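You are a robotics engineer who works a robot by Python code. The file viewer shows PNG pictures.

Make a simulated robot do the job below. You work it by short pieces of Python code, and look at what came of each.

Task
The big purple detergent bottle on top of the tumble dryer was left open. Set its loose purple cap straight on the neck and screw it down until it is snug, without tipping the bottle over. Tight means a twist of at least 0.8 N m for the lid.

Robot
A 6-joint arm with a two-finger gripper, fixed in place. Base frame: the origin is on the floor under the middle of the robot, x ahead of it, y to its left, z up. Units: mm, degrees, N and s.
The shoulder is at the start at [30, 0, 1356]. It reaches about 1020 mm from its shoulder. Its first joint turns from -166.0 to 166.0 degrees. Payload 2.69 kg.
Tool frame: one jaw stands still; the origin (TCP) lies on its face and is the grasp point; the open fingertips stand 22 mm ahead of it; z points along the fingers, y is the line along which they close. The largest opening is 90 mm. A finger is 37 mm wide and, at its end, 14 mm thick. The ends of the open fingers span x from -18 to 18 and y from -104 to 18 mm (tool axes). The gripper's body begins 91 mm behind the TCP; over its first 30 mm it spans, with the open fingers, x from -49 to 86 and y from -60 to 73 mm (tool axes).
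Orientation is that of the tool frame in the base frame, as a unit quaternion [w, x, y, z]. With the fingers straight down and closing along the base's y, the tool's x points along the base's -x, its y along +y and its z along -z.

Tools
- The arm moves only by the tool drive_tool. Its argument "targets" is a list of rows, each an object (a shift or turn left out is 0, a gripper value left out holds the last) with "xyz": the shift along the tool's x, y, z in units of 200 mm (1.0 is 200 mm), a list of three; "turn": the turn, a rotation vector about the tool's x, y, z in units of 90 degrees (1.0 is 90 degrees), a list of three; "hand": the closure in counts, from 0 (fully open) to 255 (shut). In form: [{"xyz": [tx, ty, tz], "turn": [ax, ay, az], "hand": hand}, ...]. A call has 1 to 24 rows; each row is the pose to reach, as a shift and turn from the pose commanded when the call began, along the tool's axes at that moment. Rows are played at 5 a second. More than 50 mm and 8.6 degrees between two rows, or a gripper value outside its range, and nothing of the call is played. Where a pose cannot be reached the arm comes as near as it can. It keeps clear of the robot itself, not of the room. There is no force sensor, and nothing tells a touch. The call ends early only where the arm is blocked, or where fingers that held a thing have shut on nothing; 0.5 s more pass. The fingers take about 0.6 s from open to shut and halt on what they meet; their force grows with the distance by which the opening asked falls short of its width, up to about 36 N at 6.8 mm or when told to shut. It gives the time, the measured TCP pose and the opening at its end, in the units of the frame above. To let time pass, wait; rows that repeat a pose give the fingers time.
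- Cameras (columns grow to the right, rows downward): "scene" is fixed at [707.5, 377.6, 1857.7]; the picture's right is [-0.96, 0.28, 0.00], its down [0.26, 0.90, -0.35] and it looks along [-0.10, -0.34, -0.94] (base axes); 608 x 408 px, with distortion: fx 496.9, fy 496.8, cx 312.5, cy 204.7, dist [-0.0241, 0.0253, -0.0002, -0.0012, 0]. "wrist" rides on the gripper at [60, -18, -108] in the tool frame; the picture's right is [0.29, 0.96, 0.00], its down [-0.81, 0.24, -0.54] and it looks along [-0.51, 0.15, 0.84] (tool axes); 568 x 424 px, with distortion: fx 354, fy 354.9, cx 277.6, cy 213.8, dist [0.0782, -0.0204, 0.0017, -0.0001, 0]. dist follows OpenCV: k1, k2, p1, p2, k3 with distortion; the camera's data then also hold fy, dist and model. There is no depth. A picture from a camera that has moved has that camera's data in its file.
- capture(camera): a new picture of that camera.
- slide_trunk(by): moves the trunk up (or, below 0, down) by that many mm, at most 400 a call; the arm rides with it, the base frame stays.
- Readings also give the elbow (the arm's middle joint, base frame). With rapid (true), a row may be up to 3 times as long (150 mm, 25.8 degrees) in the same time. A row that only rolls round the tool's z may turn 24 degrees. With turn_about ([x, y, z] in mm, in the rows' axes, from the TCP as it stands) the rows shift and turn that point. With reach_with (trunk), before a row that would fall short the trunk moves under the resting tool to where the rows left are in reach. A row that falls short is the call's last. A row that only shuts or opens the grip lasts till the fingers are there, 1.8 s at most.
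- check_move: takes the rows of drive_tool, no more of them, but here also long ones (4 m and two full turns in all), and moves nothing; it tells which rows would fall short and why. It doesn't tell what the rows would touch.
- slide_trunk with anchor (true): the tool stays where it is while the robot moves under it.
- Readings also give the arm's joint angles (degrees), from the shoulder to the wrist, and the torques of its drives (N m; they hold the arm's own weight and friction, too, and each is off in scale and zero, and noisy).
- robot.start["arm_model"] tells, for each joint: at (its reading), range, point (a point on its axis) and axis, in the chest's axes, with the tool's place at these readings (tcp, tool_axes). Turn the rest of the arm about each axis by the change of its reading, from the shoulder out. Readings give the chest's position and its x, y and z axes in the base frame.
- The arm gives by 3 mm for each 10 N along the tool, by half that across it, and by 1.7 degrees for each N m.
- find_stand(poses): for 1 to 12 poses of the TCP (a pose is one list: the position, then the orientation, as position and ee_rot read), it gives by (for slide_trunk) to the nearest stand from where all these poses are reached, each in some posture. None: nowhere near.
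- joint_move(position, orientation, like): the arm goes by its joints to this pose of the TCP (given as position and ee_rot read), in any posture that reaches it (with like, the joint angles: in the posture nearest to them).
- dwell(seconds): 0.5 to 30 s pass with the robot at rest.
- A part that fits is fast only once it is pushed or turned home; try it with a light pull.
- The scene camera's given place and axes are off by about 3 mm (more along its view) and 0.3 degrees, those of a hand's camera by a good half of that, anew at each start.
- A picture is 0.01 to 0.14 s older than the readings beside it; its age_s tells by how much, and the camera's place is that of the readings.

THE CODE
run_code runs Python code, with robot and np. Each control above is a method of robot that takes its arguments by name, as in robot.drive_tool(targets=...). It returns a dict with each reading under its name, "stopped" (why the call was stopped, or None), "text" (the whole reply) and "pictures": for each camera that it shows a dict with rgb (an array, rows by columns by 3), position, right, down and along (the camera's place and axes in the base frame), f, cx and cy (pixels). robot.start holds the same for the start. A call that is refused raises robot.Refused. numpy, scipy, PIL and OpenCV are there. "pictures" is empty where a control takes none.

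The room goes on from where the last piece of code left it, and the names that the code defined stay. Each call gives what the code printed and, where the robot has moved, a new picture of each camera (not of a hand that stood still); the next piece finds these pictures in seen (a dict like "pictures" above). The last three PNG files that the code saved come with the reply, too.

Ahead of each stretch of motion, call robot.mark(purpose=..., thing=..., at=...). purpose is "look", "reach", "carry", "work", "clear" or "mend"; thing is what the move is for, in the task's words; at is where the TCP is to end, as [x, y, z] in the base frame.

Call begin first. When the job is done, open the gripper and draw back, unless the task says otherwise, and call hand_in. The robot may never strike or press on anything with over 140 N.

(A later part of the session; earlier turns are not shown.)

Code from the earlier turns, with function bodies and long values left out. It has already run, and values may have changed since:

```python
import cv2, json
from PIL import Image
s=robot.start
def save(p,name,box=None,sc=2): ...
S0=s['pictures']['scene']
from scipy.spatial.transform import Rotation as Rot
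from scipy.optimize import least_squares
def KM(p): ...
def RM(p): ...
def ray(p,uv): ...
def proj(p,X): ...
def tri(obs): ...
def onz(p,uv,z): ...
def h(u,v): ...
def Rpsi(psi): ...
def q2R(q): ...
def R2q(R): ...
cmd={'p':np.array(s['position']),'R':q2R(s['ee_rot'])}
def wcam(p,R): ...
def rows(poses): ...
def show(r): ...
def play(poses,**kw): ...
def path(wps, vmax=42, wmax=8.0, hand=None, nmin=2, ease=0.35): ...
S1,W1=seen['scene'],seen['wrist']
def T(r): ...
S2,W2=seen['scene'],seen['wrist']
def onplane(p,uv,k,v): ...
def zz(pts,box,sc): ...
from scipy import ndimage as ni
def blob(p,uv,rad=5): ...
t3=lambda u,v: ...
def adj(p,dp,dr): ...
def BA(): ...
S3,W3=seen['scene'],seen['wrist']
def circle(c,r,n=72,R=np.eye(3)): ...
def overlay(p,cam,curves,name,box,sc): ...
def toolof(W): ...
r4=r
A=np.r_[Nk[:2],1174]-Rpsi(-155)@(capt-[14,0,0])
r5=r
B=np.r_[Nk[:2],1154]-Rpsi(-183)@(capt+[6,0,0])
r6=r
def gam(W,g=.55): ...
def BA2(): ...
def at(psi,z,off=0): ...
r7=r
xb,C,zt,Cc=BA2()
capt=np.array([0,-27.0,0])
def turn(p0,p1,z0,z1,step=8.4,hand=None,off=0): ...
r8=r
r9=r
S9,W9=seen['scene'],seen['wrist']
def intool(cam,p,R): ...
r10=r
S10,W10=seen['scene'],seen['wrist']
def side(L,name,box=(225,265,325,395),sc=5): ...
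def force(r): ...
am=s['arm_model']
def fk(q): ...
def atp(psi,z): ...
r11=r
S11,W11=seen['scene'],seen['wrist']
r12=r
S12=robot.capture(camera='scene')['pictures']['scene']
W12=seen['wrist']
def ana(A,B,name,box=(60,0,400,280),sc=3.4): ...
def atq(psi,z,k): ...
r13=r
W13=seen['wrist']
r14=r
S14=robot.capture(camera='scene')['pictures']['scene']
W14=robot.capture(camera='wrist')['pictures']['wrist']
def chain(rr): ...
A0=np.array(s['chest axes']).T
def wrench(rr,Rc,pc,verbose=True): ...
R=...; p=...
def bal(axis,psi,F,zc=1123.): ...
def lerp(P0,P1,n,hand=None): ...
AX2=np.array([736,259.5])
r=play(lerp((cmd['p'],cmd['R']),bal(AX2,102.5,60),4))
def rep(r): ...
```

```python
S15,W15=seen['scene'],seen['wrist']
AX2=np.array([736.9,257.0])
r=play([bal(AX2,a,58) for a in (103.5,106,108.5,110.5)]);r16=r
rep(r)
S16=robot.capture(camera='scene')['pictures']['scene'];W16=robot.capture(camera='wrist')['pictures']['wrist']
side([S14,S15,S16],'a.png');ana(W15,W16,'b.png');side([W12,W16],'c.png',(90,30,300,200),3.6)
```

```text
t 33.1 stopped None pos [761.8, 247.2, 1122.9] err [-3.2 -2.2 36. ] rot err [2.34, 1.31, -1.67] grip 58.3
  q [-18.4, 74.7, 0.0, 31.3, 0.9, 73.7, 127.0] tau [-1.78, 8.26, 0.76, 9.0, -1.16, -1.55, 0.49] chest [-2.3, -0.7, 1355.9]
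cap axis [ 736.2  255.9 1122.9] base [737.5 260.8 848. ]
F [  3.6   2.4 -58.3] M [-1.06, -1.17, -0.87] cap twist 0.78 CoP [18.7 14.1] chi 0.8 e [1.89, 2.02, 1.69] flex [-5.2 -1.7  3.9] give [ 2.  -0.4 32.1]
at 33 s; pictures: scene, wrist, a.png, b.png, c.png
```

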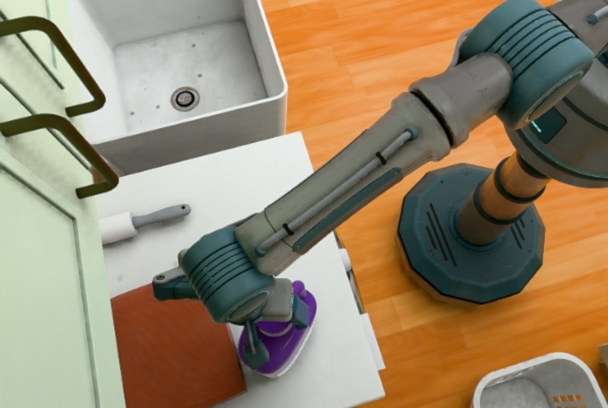

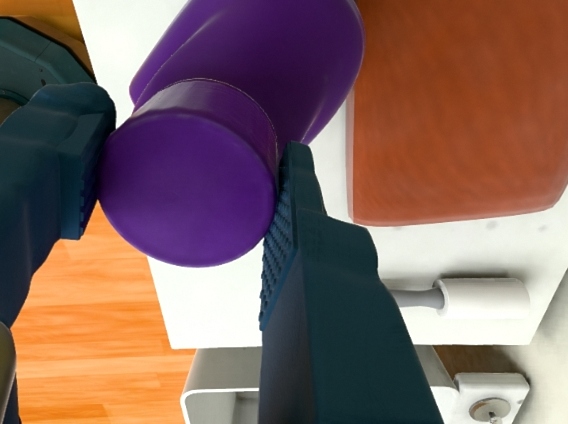

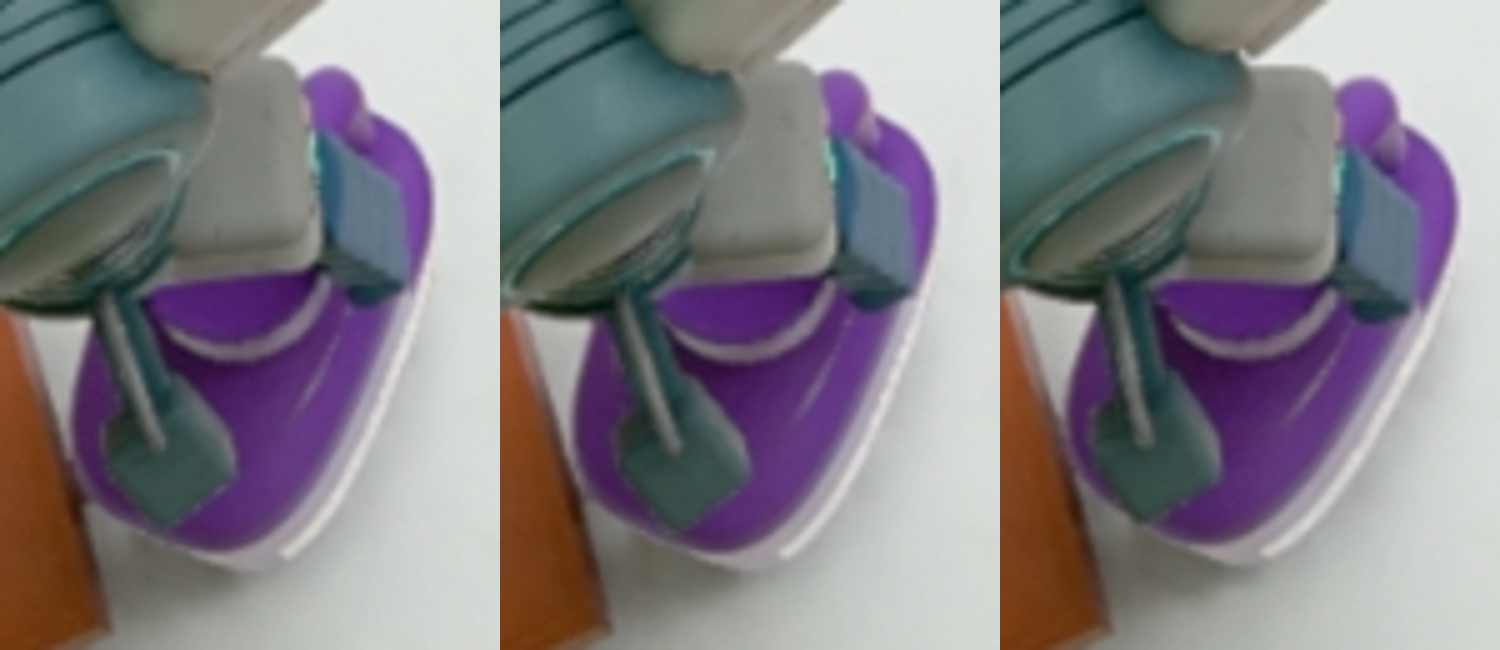

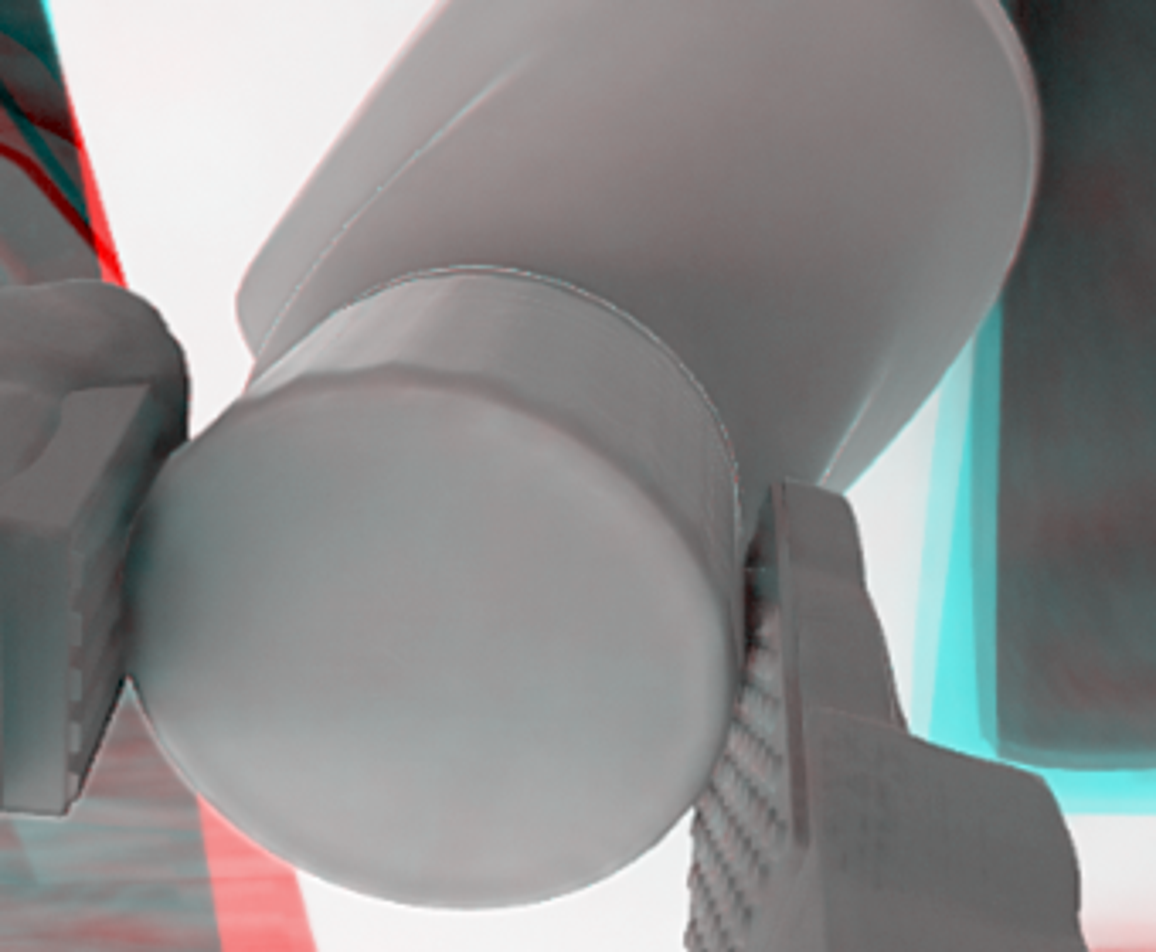

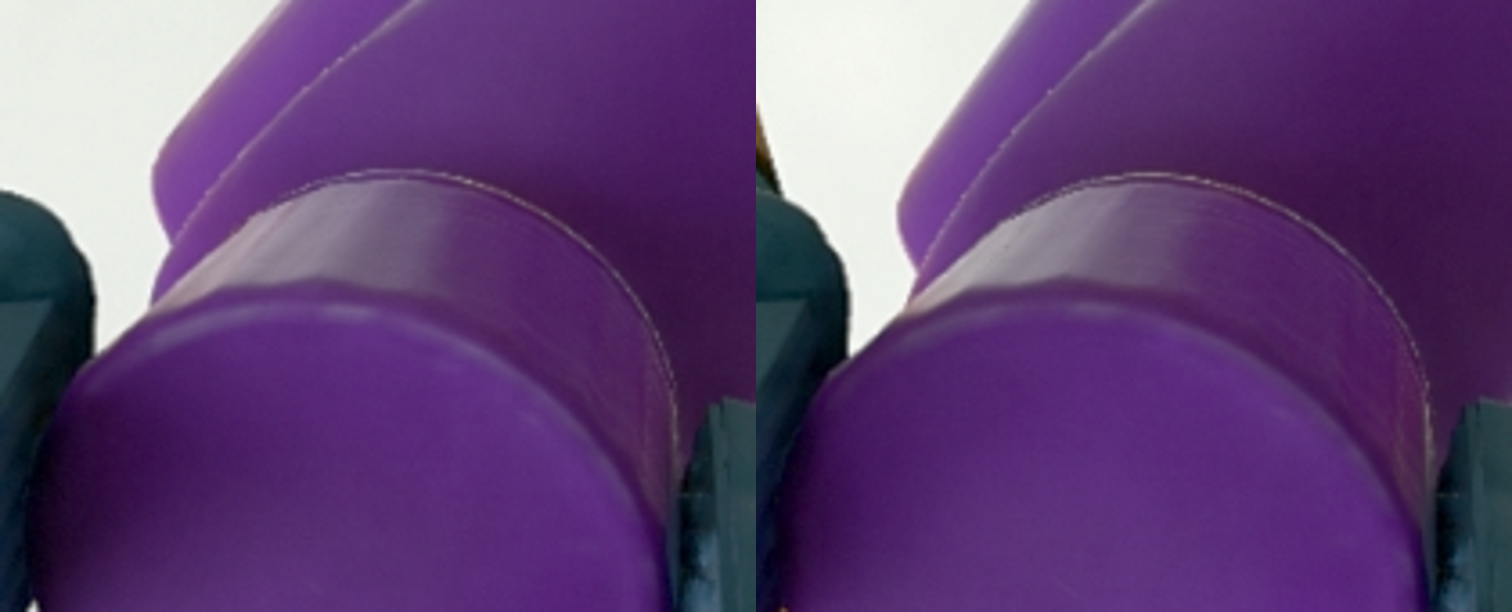

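```python
CTa=C['T']
def polar(W,z=-10.0,a0=-70,a1=70,r0=22,r1=33):
    a=np.radians(np.arange(a0,a1,.125));rr=np.arange(r1,r0,-.1)
    X=np.stack([0.2+np.outer(rr,np.cos(a)),-26.9+np.outer(rr,np.sin(a)),np.full((len(rr),len(a)),z)],-1)
    uv=proj(CTa,X.reshape(-1,3)).reshape(len(rr),len(a),2).astype(np.float32)
    return cv2.remap(gam(W)['rgb'],uv[...,0],uv[...,1],cv2.INTER_CUBIC)
Ws=[W3,W9,W10,W11,W12,W13,W14,W15,W16]
im=np.vstack([polar(W) for W in Ws]);g=im[...,1].astype(float);g=np.clip((g-40)*2.2,0,255).astype(np.uint8);g[:,::80]=255
Image.fromarray(g).save('a.png')
def top(W):
    xs=np.arange(-28,28,.2);X=np.stack(np.broadcast_arrays(0.2-xs[:,None],-26.9+xs[None,:],-11.),-1)
    uv=proj(CTa,X.reshape(-1,3)).reshape(len(xs),len(xs),2).astype(np.float32)
    g=cv2.remap(W['rgb'].astype(np.float32).mean(2),uv[...,0],uv[...,1],cv2.INTER_CUBIC);g=ni.gaussian_filter(g,1.2)-ni.gaussian_filter(g,7);return np.clip(128+g*35,0,255).astype(np.uint8)
Tt=[top(W) for W in Ws];Image.fromarray(np.vstack([np.hstack(Tt[i:i+3]) for i in(0,3,6)])).resize((1176,1176),Image.BICUBIC).save('b.png')
```

```text
at 33 s; pictures: a.png, b.png
```

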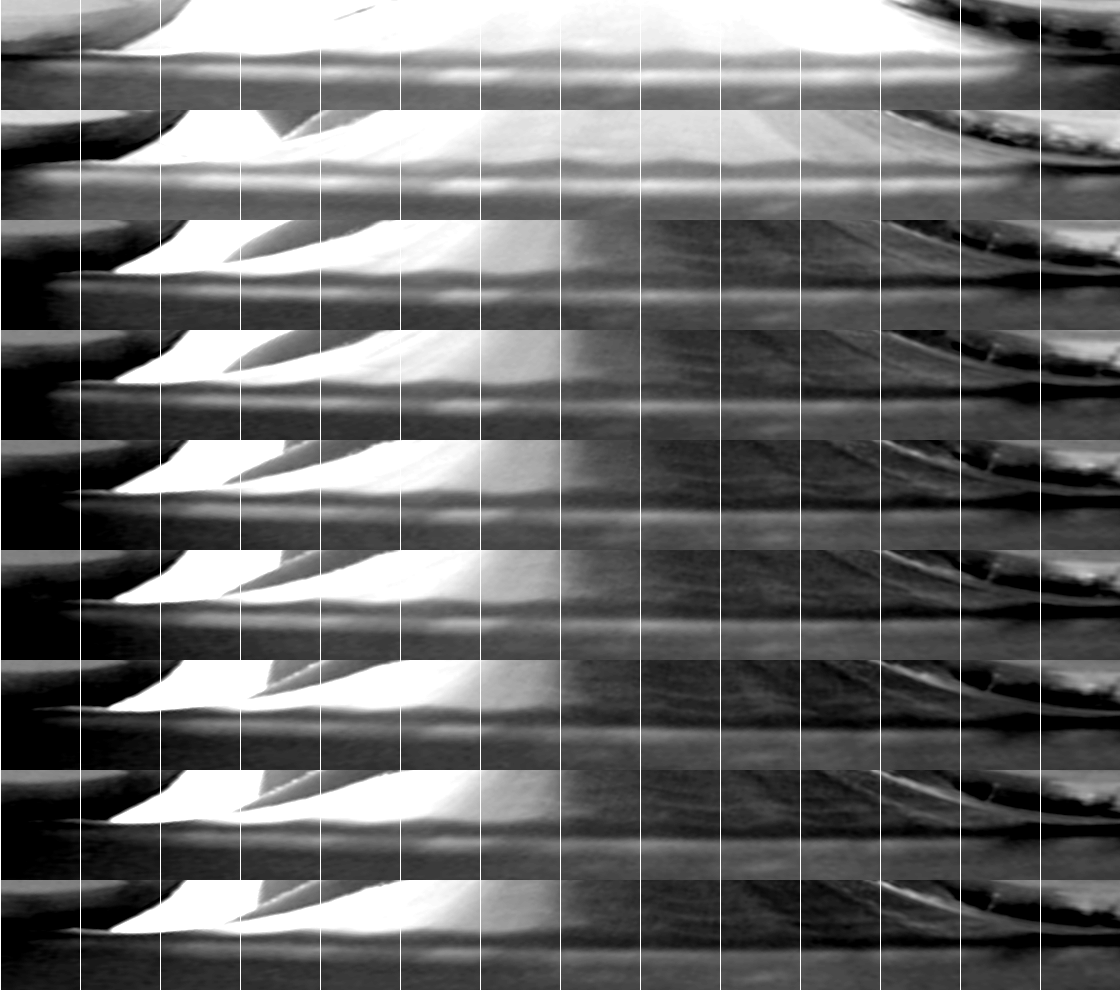

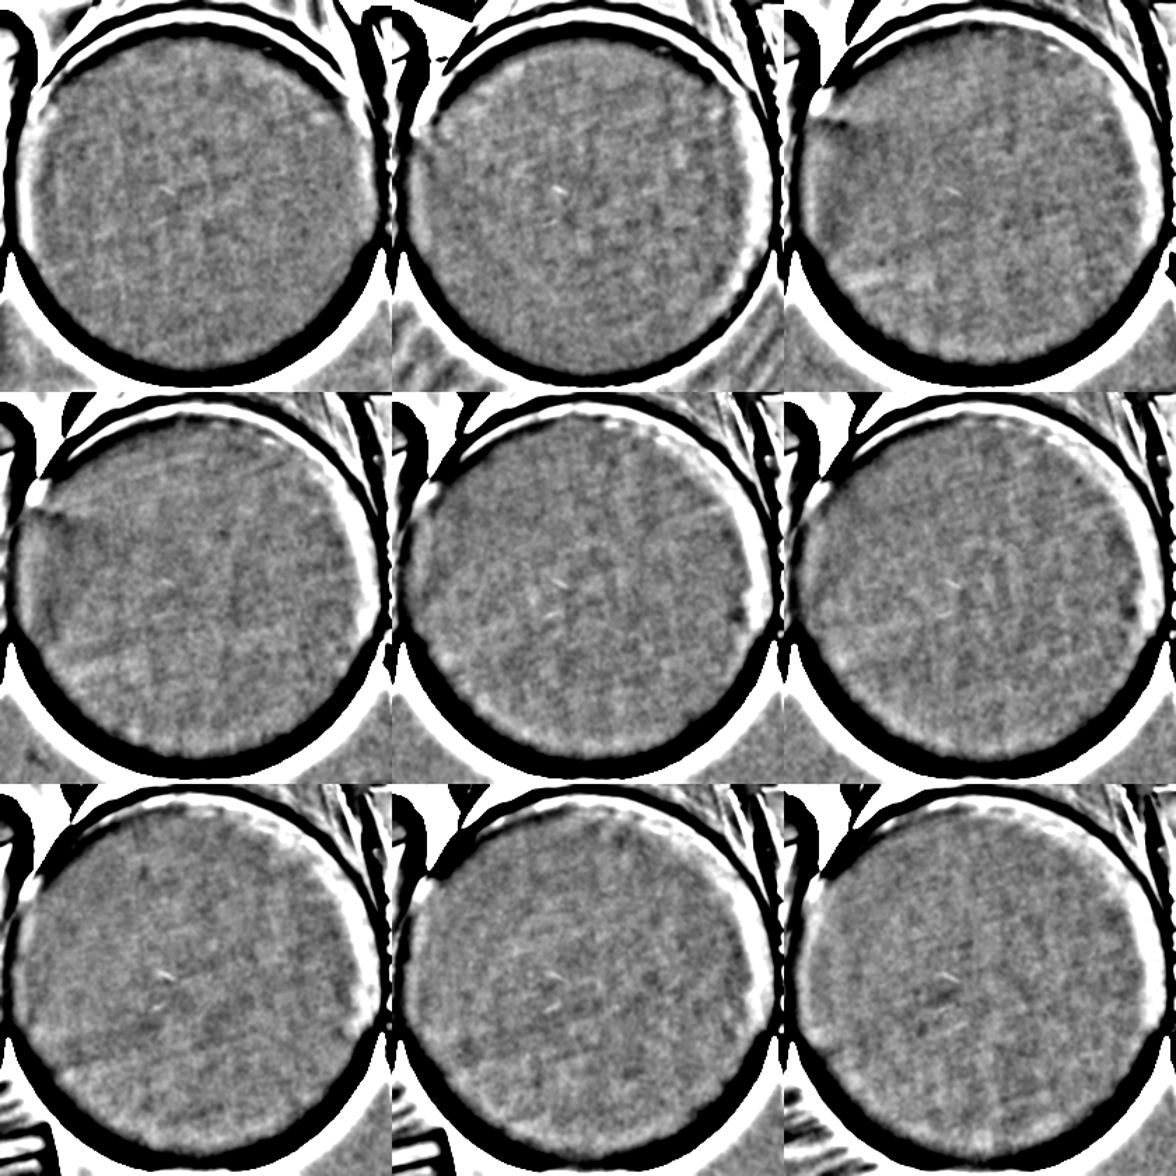

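```python
AX2=np.array([736.2,256.6])
r=play([bal(AX2,110.5,F) for F in (66,74,80,84)]);r17=r
rep(r)
W17=robot.capture(camera='wrist')['pictures']['wrist'];ana(W16,W17,'b.png')
```

```text
t 34.1 stopped stopped in row 4: the arm was blocked; the commanded pose is now the measured one pos [766.0, 249.2, 1123.5] err [-1.  -0.5 51.4] rot err [3.65, 1.29, -1.83] grip 58.8
  q [-18.5, 74.2, 0.0, 31.6, 0.8, 73.9, 126.9] tau [-3.14, -28.62, 0.73, -10.31, 0.06, -0.85, -0.18] chest [3.8, 1.0, 1354.4]
time: 34.1
position: [766.0, 249.2, 1123.5]
ee_rot: [-0.007, 0.812, 0.583, 0.005]
grip_width: 58.8
joint angles: [-18.5, 74.2, 0.0, 31.6, 0.8, 73.9, 126.9]
joint torques: [-3.14, -28.62, 0.73, -10.31, 0.06, -0.85, -0.18]
elbow: [408.1, 127.5, 1427.9]
joints allow a turn about the tool's z of: [40.0, -300.0]
trunk travel left (down, up): [-425.0, 115.0]
chest position: [3.8, 1.0, 1354.4]
chest axes: [[1.0, 0.0, -0.0032], [0.0, 1.0, -0.0007], [0.0032, 0.0007, 1.0]]
stopped in row 4: the arm was blocked; the commanded pose is now the measured one
cap axis [ 740.4  257.8 1123.6] base [740.4 262.6 848.7]
F [-1.7  4.3 -7. ] M [-0.96, -1.59, -0.27] cap twist 0.15 CoP [-125.2  137.1] chi 7.8 e [2.38, 2.99, 1.87] flex [ 0.4  0.  -0.3] give [-1.4 -0.5 51.7]
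at 34 s; pictures: scene, wrist, b.png
```

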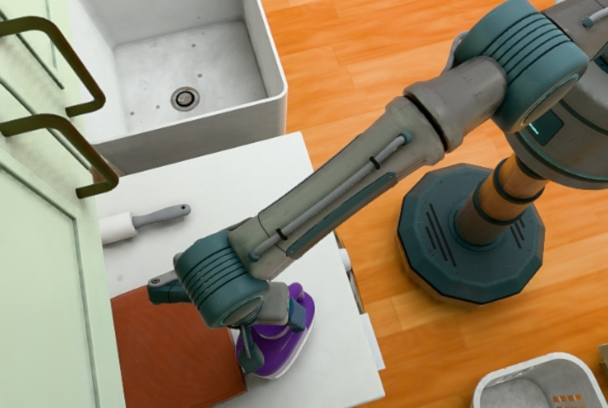

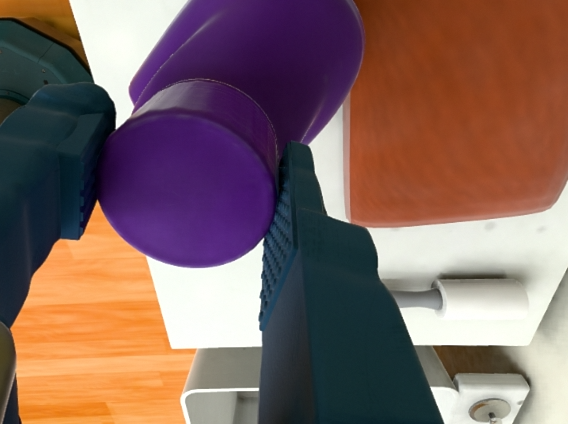

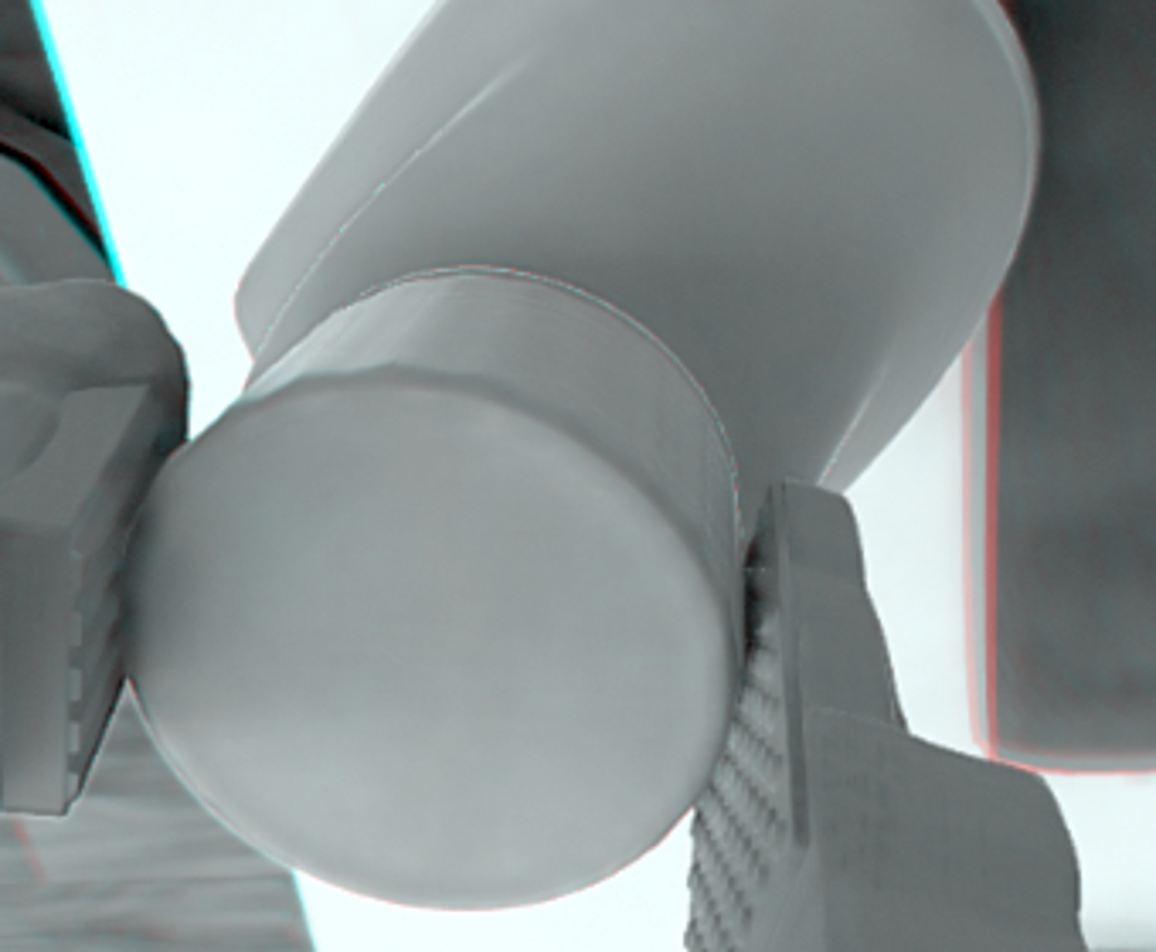

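```python
S17=seen['scene']
p1,R1=T(r17);p2,R2=toolof(W17);print(p1,p2)
Rm=Rot.from_matrix(np.array([R1,R2])).mean().as_matrix()
cmd['p']=(p1+p2)/2-[1.8,-1.4,7];cmd['R']=Rm
print(Rot.from_matrix(Rm@Rpsi(108.7).T).as_rotvec(degrees=True))
C17=adj(W17,xb[6:9],xb[9:12])
print('sink rim corner',tri([(C['S'],(285.5,94)),(C17,(184,392))]))
print('towel corner top',tri([(C['S'],(208,267)),(C['W1'],t3(312,342)),(C['W0'],h(372,448))]))
print('towel edge bottom W1',onz(C['W1'],[t3(335,322),t3(420,470),t3(515,640)],849))
print('towel edge S',onz(C['S'],[(210,267),(229,326),(247,391)],849))
save(gam(S17,.75),'a.png',(200,260,330,400),7)
save(gam(W17,.75),'b.png',None,2)
```

```text
[ 766.   249.2 1123.5] [ 765.4  249.3 1123.1]
[ 0.9 -0.1  0. ]
sink rim corner (array([ 588.1, -276. ,  855.3]), [array([-0.5, -0.1]), array([-0.6, -0.2])])
towel corner top (array([843.6,  93.5, 895.7]), [array([-0.3,  0. ]), array([-0.6,  1.8]), array([-0.7, -1.4])])
towel edge bottom W1 [[852.1  94.4 849. ]
 [844.2 170.8 849. ]
 [834.  276.7 849. ]]
towel edge S [[845.6  81.1 849. ]
 [834.4 209.2 849. ]
 [828.6 337.4 849. ]]
at 34 s; pictures: a.png, b.png
```

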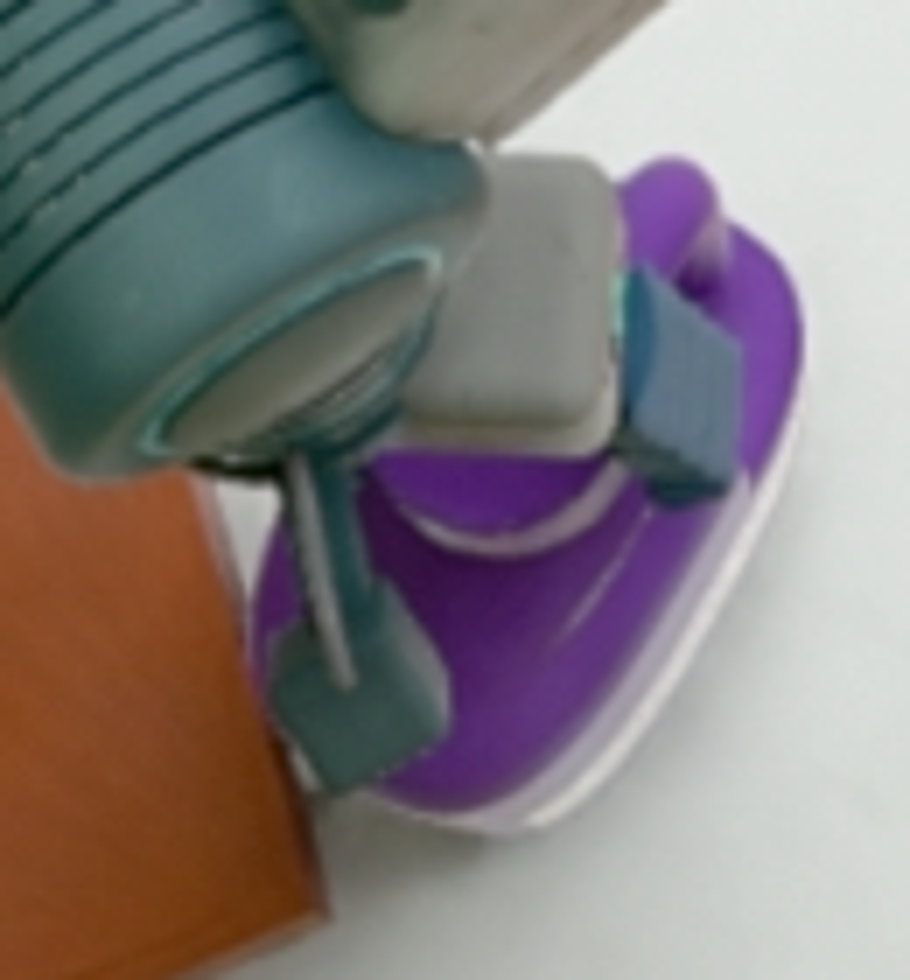

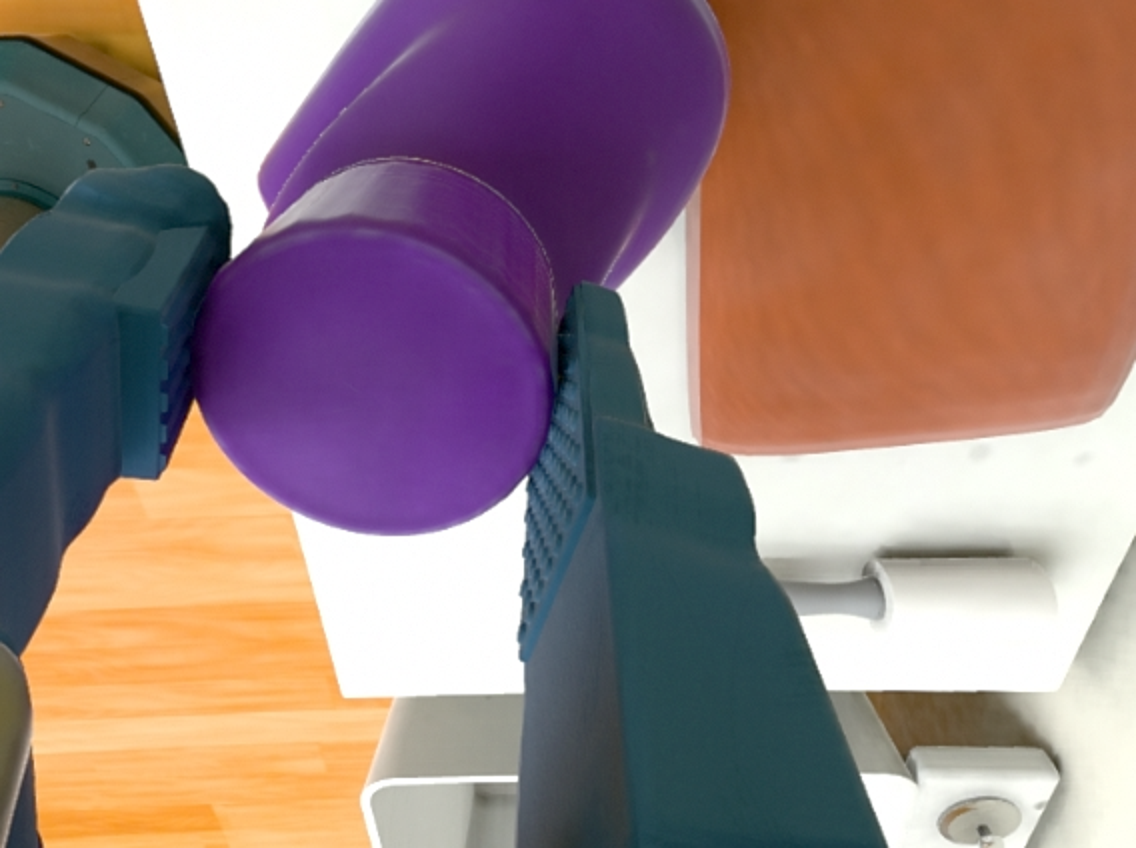

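```python
tilt=Rot.from_rotvec([0.25,0.85,0],degrees=True).as_matrix()
def bal2(axis,psi,F,zc=1123.3):
    p,R=bal(axis,psi,F,zc);return p,R@tilt
print(bal2([740,257.8],108.7,7)[0],cmd['p'])
a0=np.array([740,257.8]);a1=np.array([733,255.5])
robot.mark(purpose='mend',thing='purple detergent bottle',at=(np.r_[a1,1123]-Rpsi(72)@capt).tolist())
r=play([bal2(a0+(a1-a0)*f,108.7+(72-108.7)*f,2) for f in (.1,.3,.5,.7,.9,1)]);r18=r
rep(r)
S18=robot.capture(camera='scene')['pictures']['scene'];W18=robot.capture(camera='wrist')['pictures']['wrist']
side([S0,S17,S18],'a.png');ana(W17,W18,'b.png')
p,R=toolof(W18);print(p+R@capt,Rot.from_matrix(R@tilt.T@Rpsi(72).T).as_rotvec(degrees=True).round(2).tolist())
```

```text
[ 763.2  249.5 1116.3] [ 763.9  250.7 1116.3]
t 36.1 stopped None pos [760.6, 265.1, 1123.3] err [4.8 1.  4.1] rot err [-0.3, -0.1, 0.5] grip 58.8
  q [-19.6, 73.7, 0.0, 32.5, 0.9, 73.7, 91.8] tau [-1.44, -34.82, 0.7, -10.35, -0.95, 0.32, -0.31] chest [5.5, 2.7, 1355.3]
cap axis [ 734.8  257.  1123.3] base [733.5 260.7 848.3]
F [ 0.7 -1.7 -0.5] M [-0.2, 0.16, -0.0] cap twist 0.06 CoP [ 44. -32.] chi 2.9 e [0.03, -0.38, -0.51] flex [ 1.4  0.8 -1.1] give [3.4 0.2 5.3]
[ 735.   256.3 1123. ] [0.11, -0.1, -0.44]
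at 36 s; pictures: scene, wrist, a.png, b.png
```

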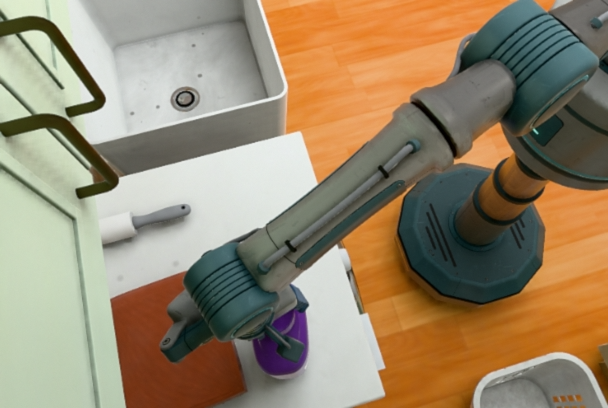

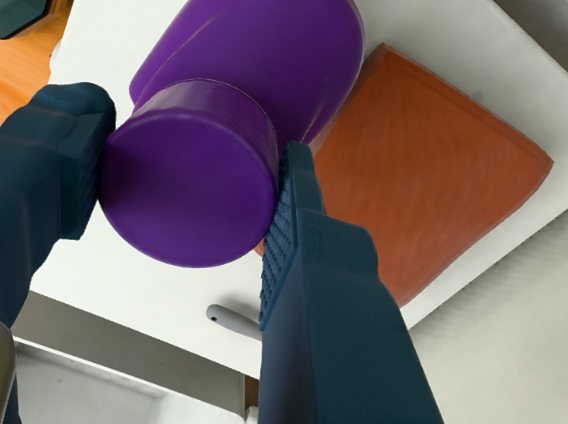

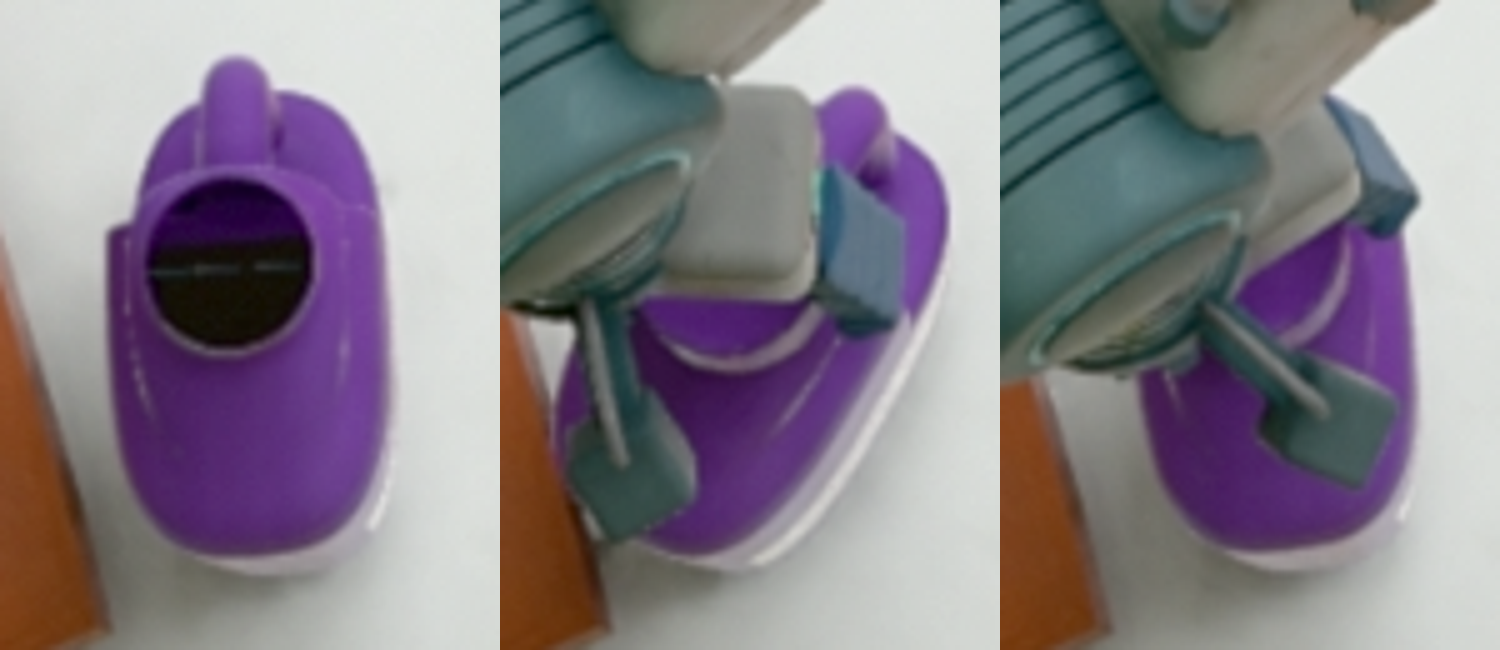

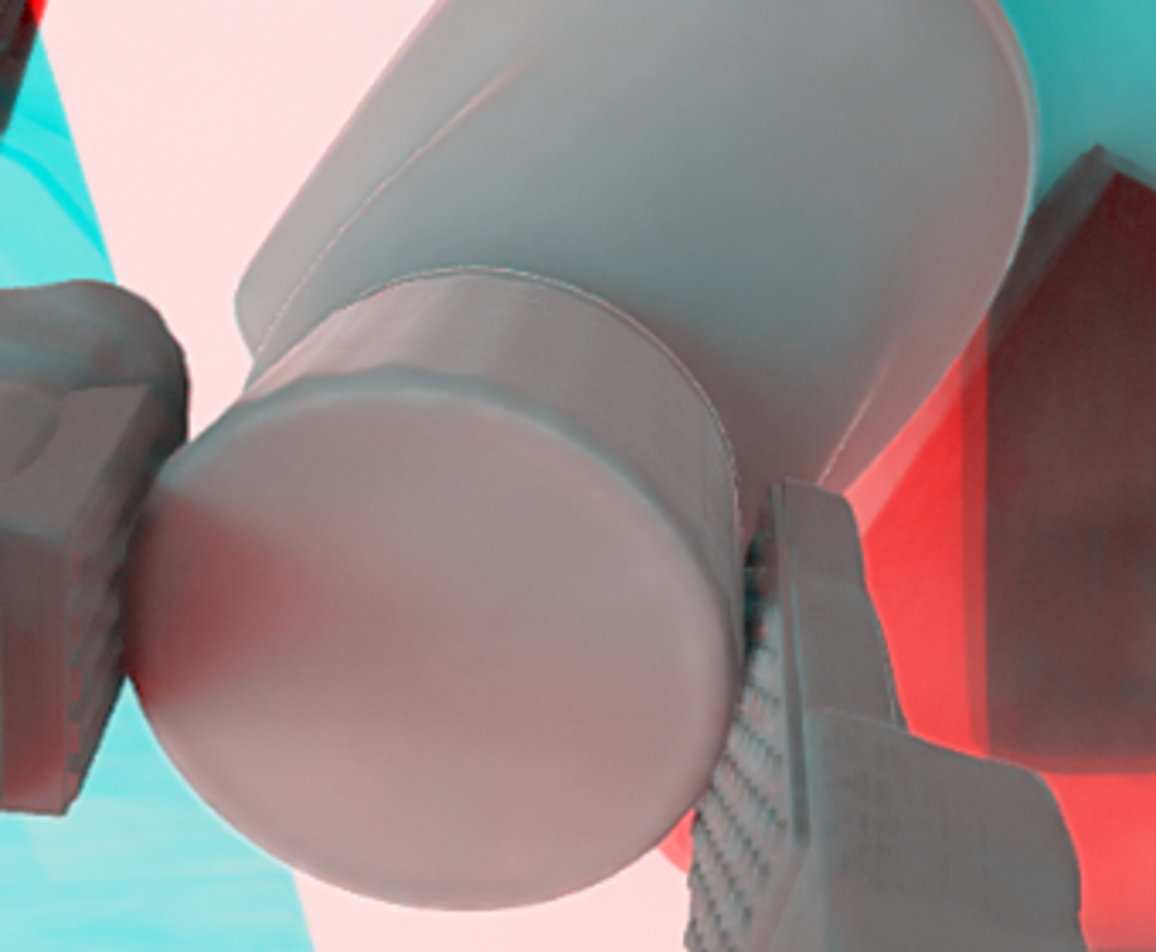

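```python
robot.mark(purpose='work',thing='purple cap',at=(np.r_[a1,1123]-Rpsi(84)@capt).tolist())
r=play([bal2(a1,72.5,F) for F in (14,27,40,51,59,65,69,71)]);r19=r
rep(r)
```

```text
t 37.8 stopped None pos [760.8, 264.9, 1123.3] err [-2.1 -0.9 43.5] rot err [1.77, -0.14, 0.13] grip 58.8
  q [-19.6, 78.0, 0.0, 24.7, 0.8, 76.9, 92.0] tau [0.02, 15.18, 1.19, 11.71, -1.43, -4.07, -0.43] chest [-4.7, -1.8, 1355.9]
cap axis [ 735.   256.8 1123. ] base [737.1 261.5 848. ]
F [ 13.5   1.2 -71.7] M [0.33, -1.23, 0.08] cap twist 0.01 CoP [52.6  3.1] chi 1.8 e [-0.76, 2.02, -0.11] flex [-7.4 -1.8  5.4] give [ 5.3  0.9 38.1]
at 38 s; pictures: scene, wrist
```

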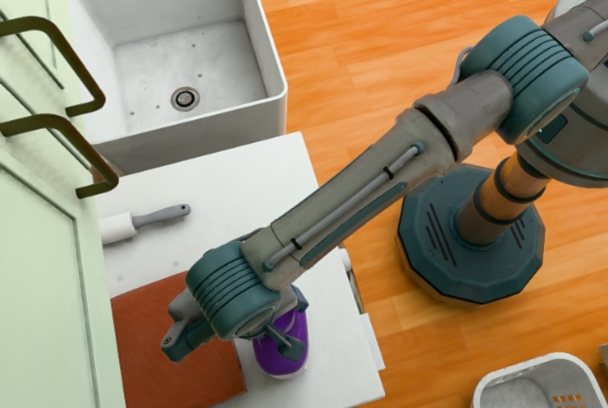

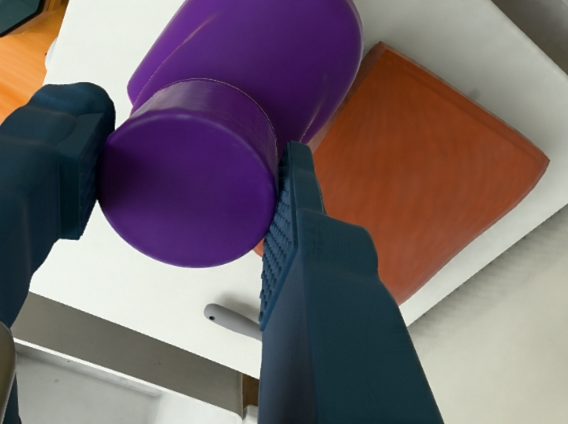

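```python
W19=seen['wrist']
a2=a1+[-4.5,-.7]
r=play([bal2(a2,a,71) for a in (72.5,74.5,77.5,80.5,83.5)]);r20=r
rep(r)
S20=robot.capture(camera='scene')['pictures']['scene'];W20=robot.capture(camera='wrist')['pictures']['wrist']
side([S0,S18,S20],'a.png');ana(W19,W20,'b.png')
print(Rot.from_matrix(cmd['R'].T@toolof(W20)[1]).as_rotvec(degrees=True).round(2).tolist())
```

```text
t 38.4 stopped stopped in row 1: the arm was blocked; the commanded pose is now the measured one pos [769.2, 264.9, 1122.5] err [ 9.7  4.9 42.7] rot err [2.65, 0.23, -10.87] grip 58.8
  q [-19.6, 76.8, 0.0, 26.0, 0.9, 77.0, 92.0] tau [-2.53, -28.5, 0.59, -8.84, -0.38, -0.73, -0.29] chest [5.6, 0.7, 1355.3]
time: 38.4
position: [769.2, 264.9, 1122.5]
ee_rot: [-0.006, 0.592, 0.806, 0.004]
grip_width: 58.8
joint angles: [-19.6, 76.8, 0.0, 26.0, 0.9, 77.0, 92.0]
joint torques: [-2.53, -28.5, 0.59, -8.84, -0.38, -0.73, -0.29]
elbow: [409.9, 136.3, 1408.6]
joints allow a turn about the tool's z of: [80.0, -260.0]
trunk travel left (down, up): [-424.0, 116.0]
chest position: [5.6, 0.7, 1355.3]
chest axes: [[1.0, -0.0003, -0.0039], [0.0003, 1.0, -0.001], [0.0039, 0.001, 1.0]]
stopped in row 1: the arm was blocked; the commanded pose is now the measured one
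cap axis [ 743.4  256.8 1122.5] base [742.1 260.5 847.5]
F [-2.1 -0.3 -9. ] M [0.25, -1.41, -0.07] cap twist 0.05 CoP [-103.2  -16.9] chi 2.0 e [-0.52, 2.38, 10.91] flex [ 1.3  0.1 -0.9] give [ 8.5  4.7 43.6]
[2.2, 0.16, -10.88]
at 39 s; pictures: scene, wrist, a.png, b.png
```

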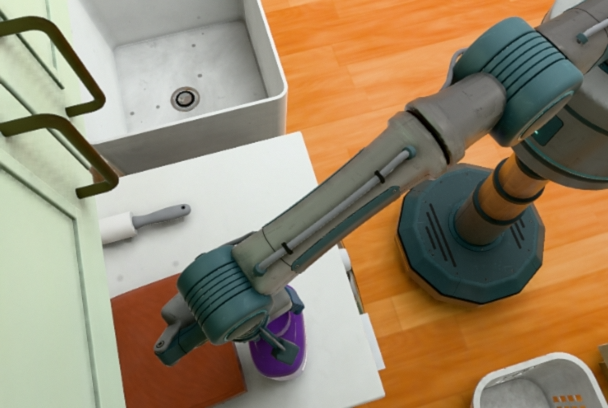

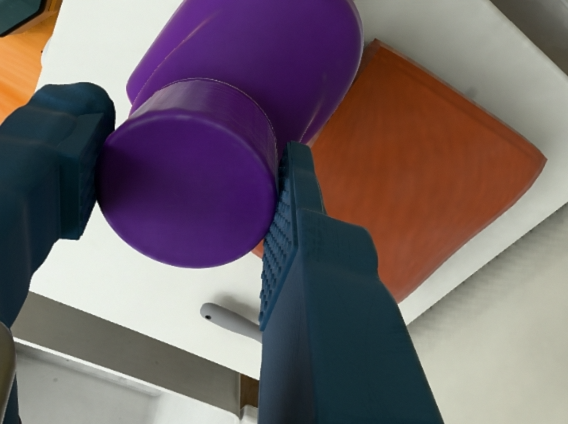

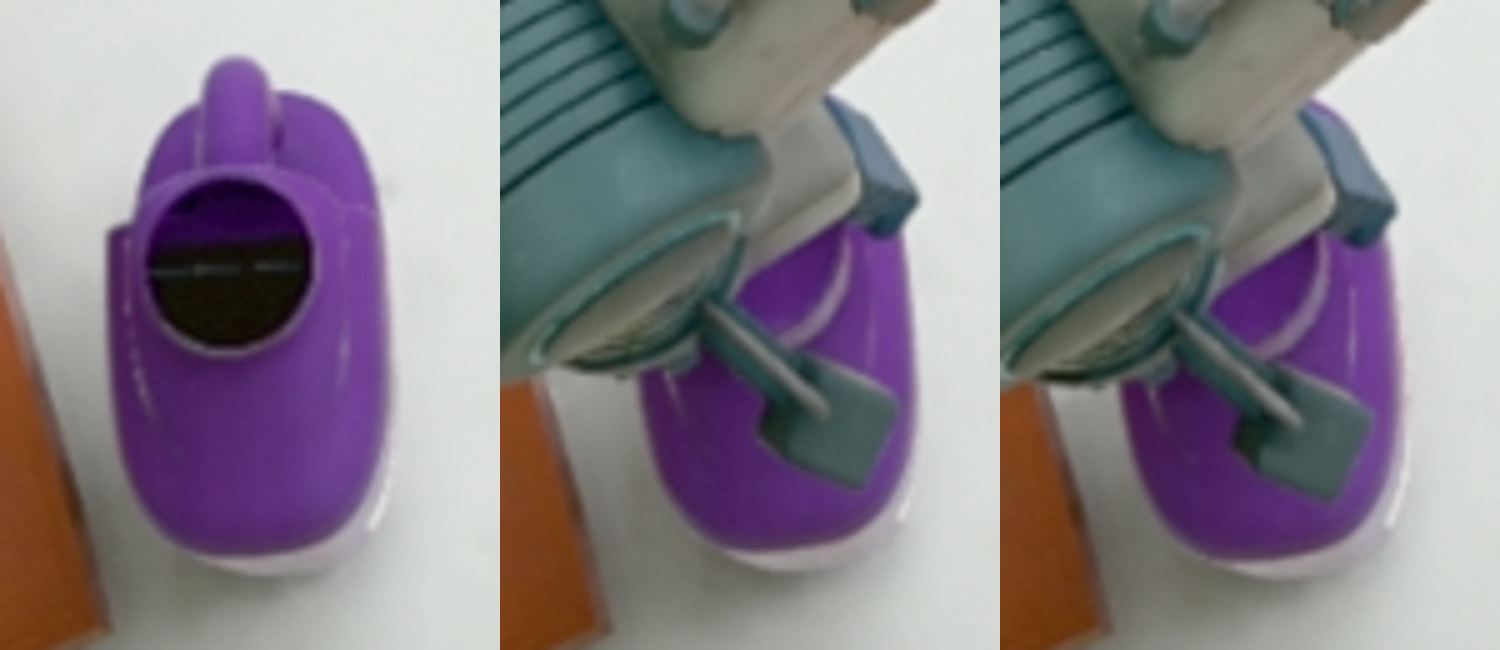

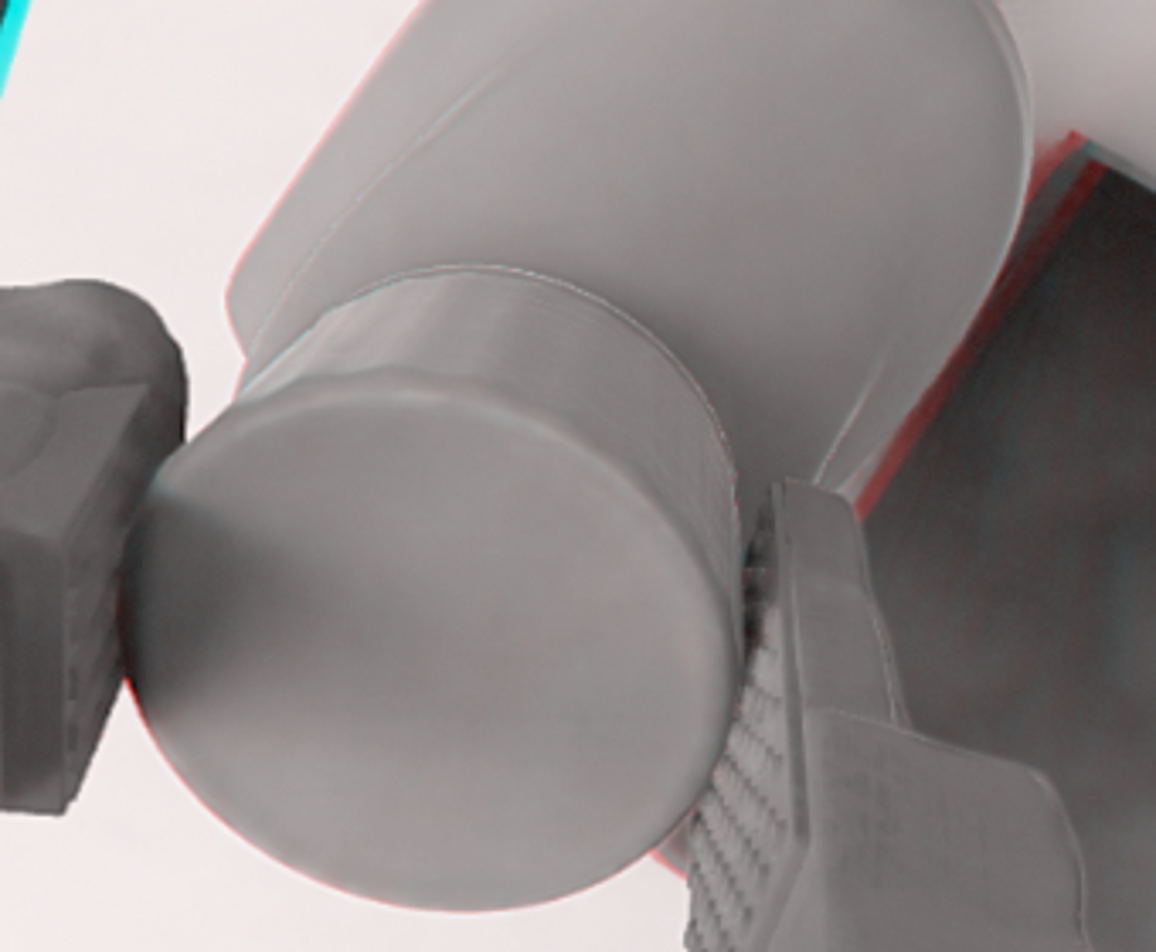

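```python
S13=S12
def outline(S_,ctr,a0,a1,kind):
    # radial search of the purple boundary, in the plane z
    z={'purple':975.}[kind];im=S_['rgb'].astype(np.float32)
    pm=im[...,2]-im[...,1];out=[]
    for a in np.radians(np.arange(a0,a1,3.)):
        rr=np.arange(25,100,.25);X=np.c_[ctr[0]+rr*np.cos(a),ctr[1]+rr*np.sin(a),z+0*rr];uv=proj(C['S'],X)
        g=ni.map_coordinates(im[...,1],[uv[:,1],uv[:,0]],order=3);m=ni.map_coordinates(pm,[uv[:,1],uv[:,0]],order=1)
        i=np.argmax(g>95)
        if i>25 and m[i-18]>40 and g[i-18]<50: out.append(X[i,:2])
    return np.array(out)
Ss={'0':(S0,(739.6,255.5)),'10':(S10,(738,253.5)),'12':(S12,(739,255)),'14':(S14,(739,256)),'15':(S15,(737,256)),'16':(S16,(736,256)),'18':(S18,(735,256)),'20':(S20,(742,257))}
O={k:outline(S_,c,0,360,'purple') for k,(S_,c) in Ss.items()}
ims=[]
for k,(S_,c) in Ss.items():
    overlay(S_,C['S'],[(np.c_[O[k],np.full(len(O[k]),975.)],(0,255,0))],'t.jpg',(225,265,325,395),3.6);ims.append(np.array(Image.open('t.jpg')))
Image.fromarray(np.vstack([np.hstack(ims[:4]),np.hstack(ims[4:])])).save('a.png')
def sup(P,cx,cy,th,a,b,n):
    c,s_=np.cos(np.radians(th)),np.sin(np.radians(th));x=(P[:,0]-cx)*c+(P[:,1]-cy)*s_;y=-(P[:,0]-cx)*s_+(P[:,1]-cy)*c
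    f=(np.abs(x/a)**n+np.abs(y/b)**n)**(1/n);return np.hypot(x,y)*(1-1/f)
ks=list(Ss);th0=dict(zip(ks,(75,64,54,47,47,41,79,79)))
def sel(k):
    d=O[k]-Ss[k][1];a=(np.degrees(np.arctan2(d[:,1],d[:,0]))-th0[k]+70)%360-70;return O[k][a<150]
f=lambda x:np.concatenate([sup(sel(k),*x[3+3*i:6+3*i],*x[:3]) for i,k in enumerate(ks)])
o=least_squares(f,np.r_[75,44,2.6,np.concatenate([[*Ss[k][1],th0[k]] for k in ks])],loss='soft_l1',f_scale=.4)
print(o.x[:3],np.std(o.fun));print(dict(zip(ks,o.x[3:].reshape(-1,3).round(2).tolist())))
```

```text
[99.  48.9  3.1] 0.41145544228914216
{'0': [741.49, 235.54, 78.92], '10': [734.71, 233.17, 69.29], '12': [734.66, 236.81, 59.64], '14': [733.65, 237.91, 52.83], '15': [732.65, 238.59, 52.26], '16': [729.07, 240.08, 44.81], '18': [733.91, 236.26, 81.17], '20': [739.93, 236.95, 81.26]}
at 39 s; pictures: a.png
```

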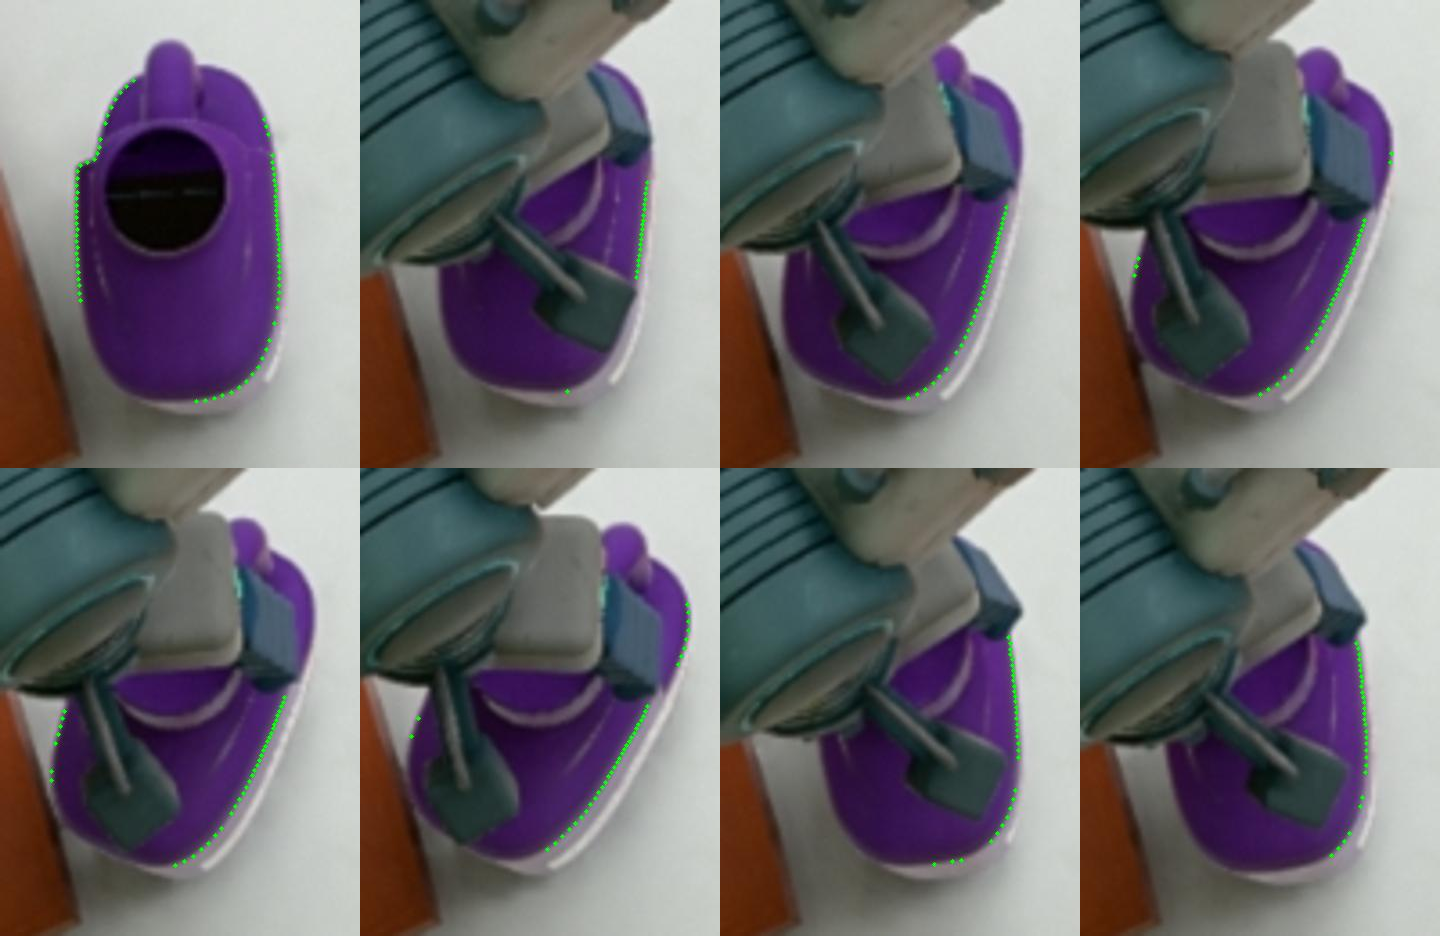

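```python
save(S0,'a.png',(150,70,320,190),7)
save(W17,'b.png',(150,320,480,424),4)
side([W1],'c.png',(150,135,260,300),6)
side([W2],'d.png',(30,335,190,424),6)
Image.fromarray(np.hstack([np.array(Image.open('c.png')),np.pad(np.array(Image.open('d.png')),((0,990-534),(0,0),(0,0)))])).save('c.png')
import os;os.remove('d.png')
```

```text
at 39 s; pictures: a.png, b.png, c.png
```

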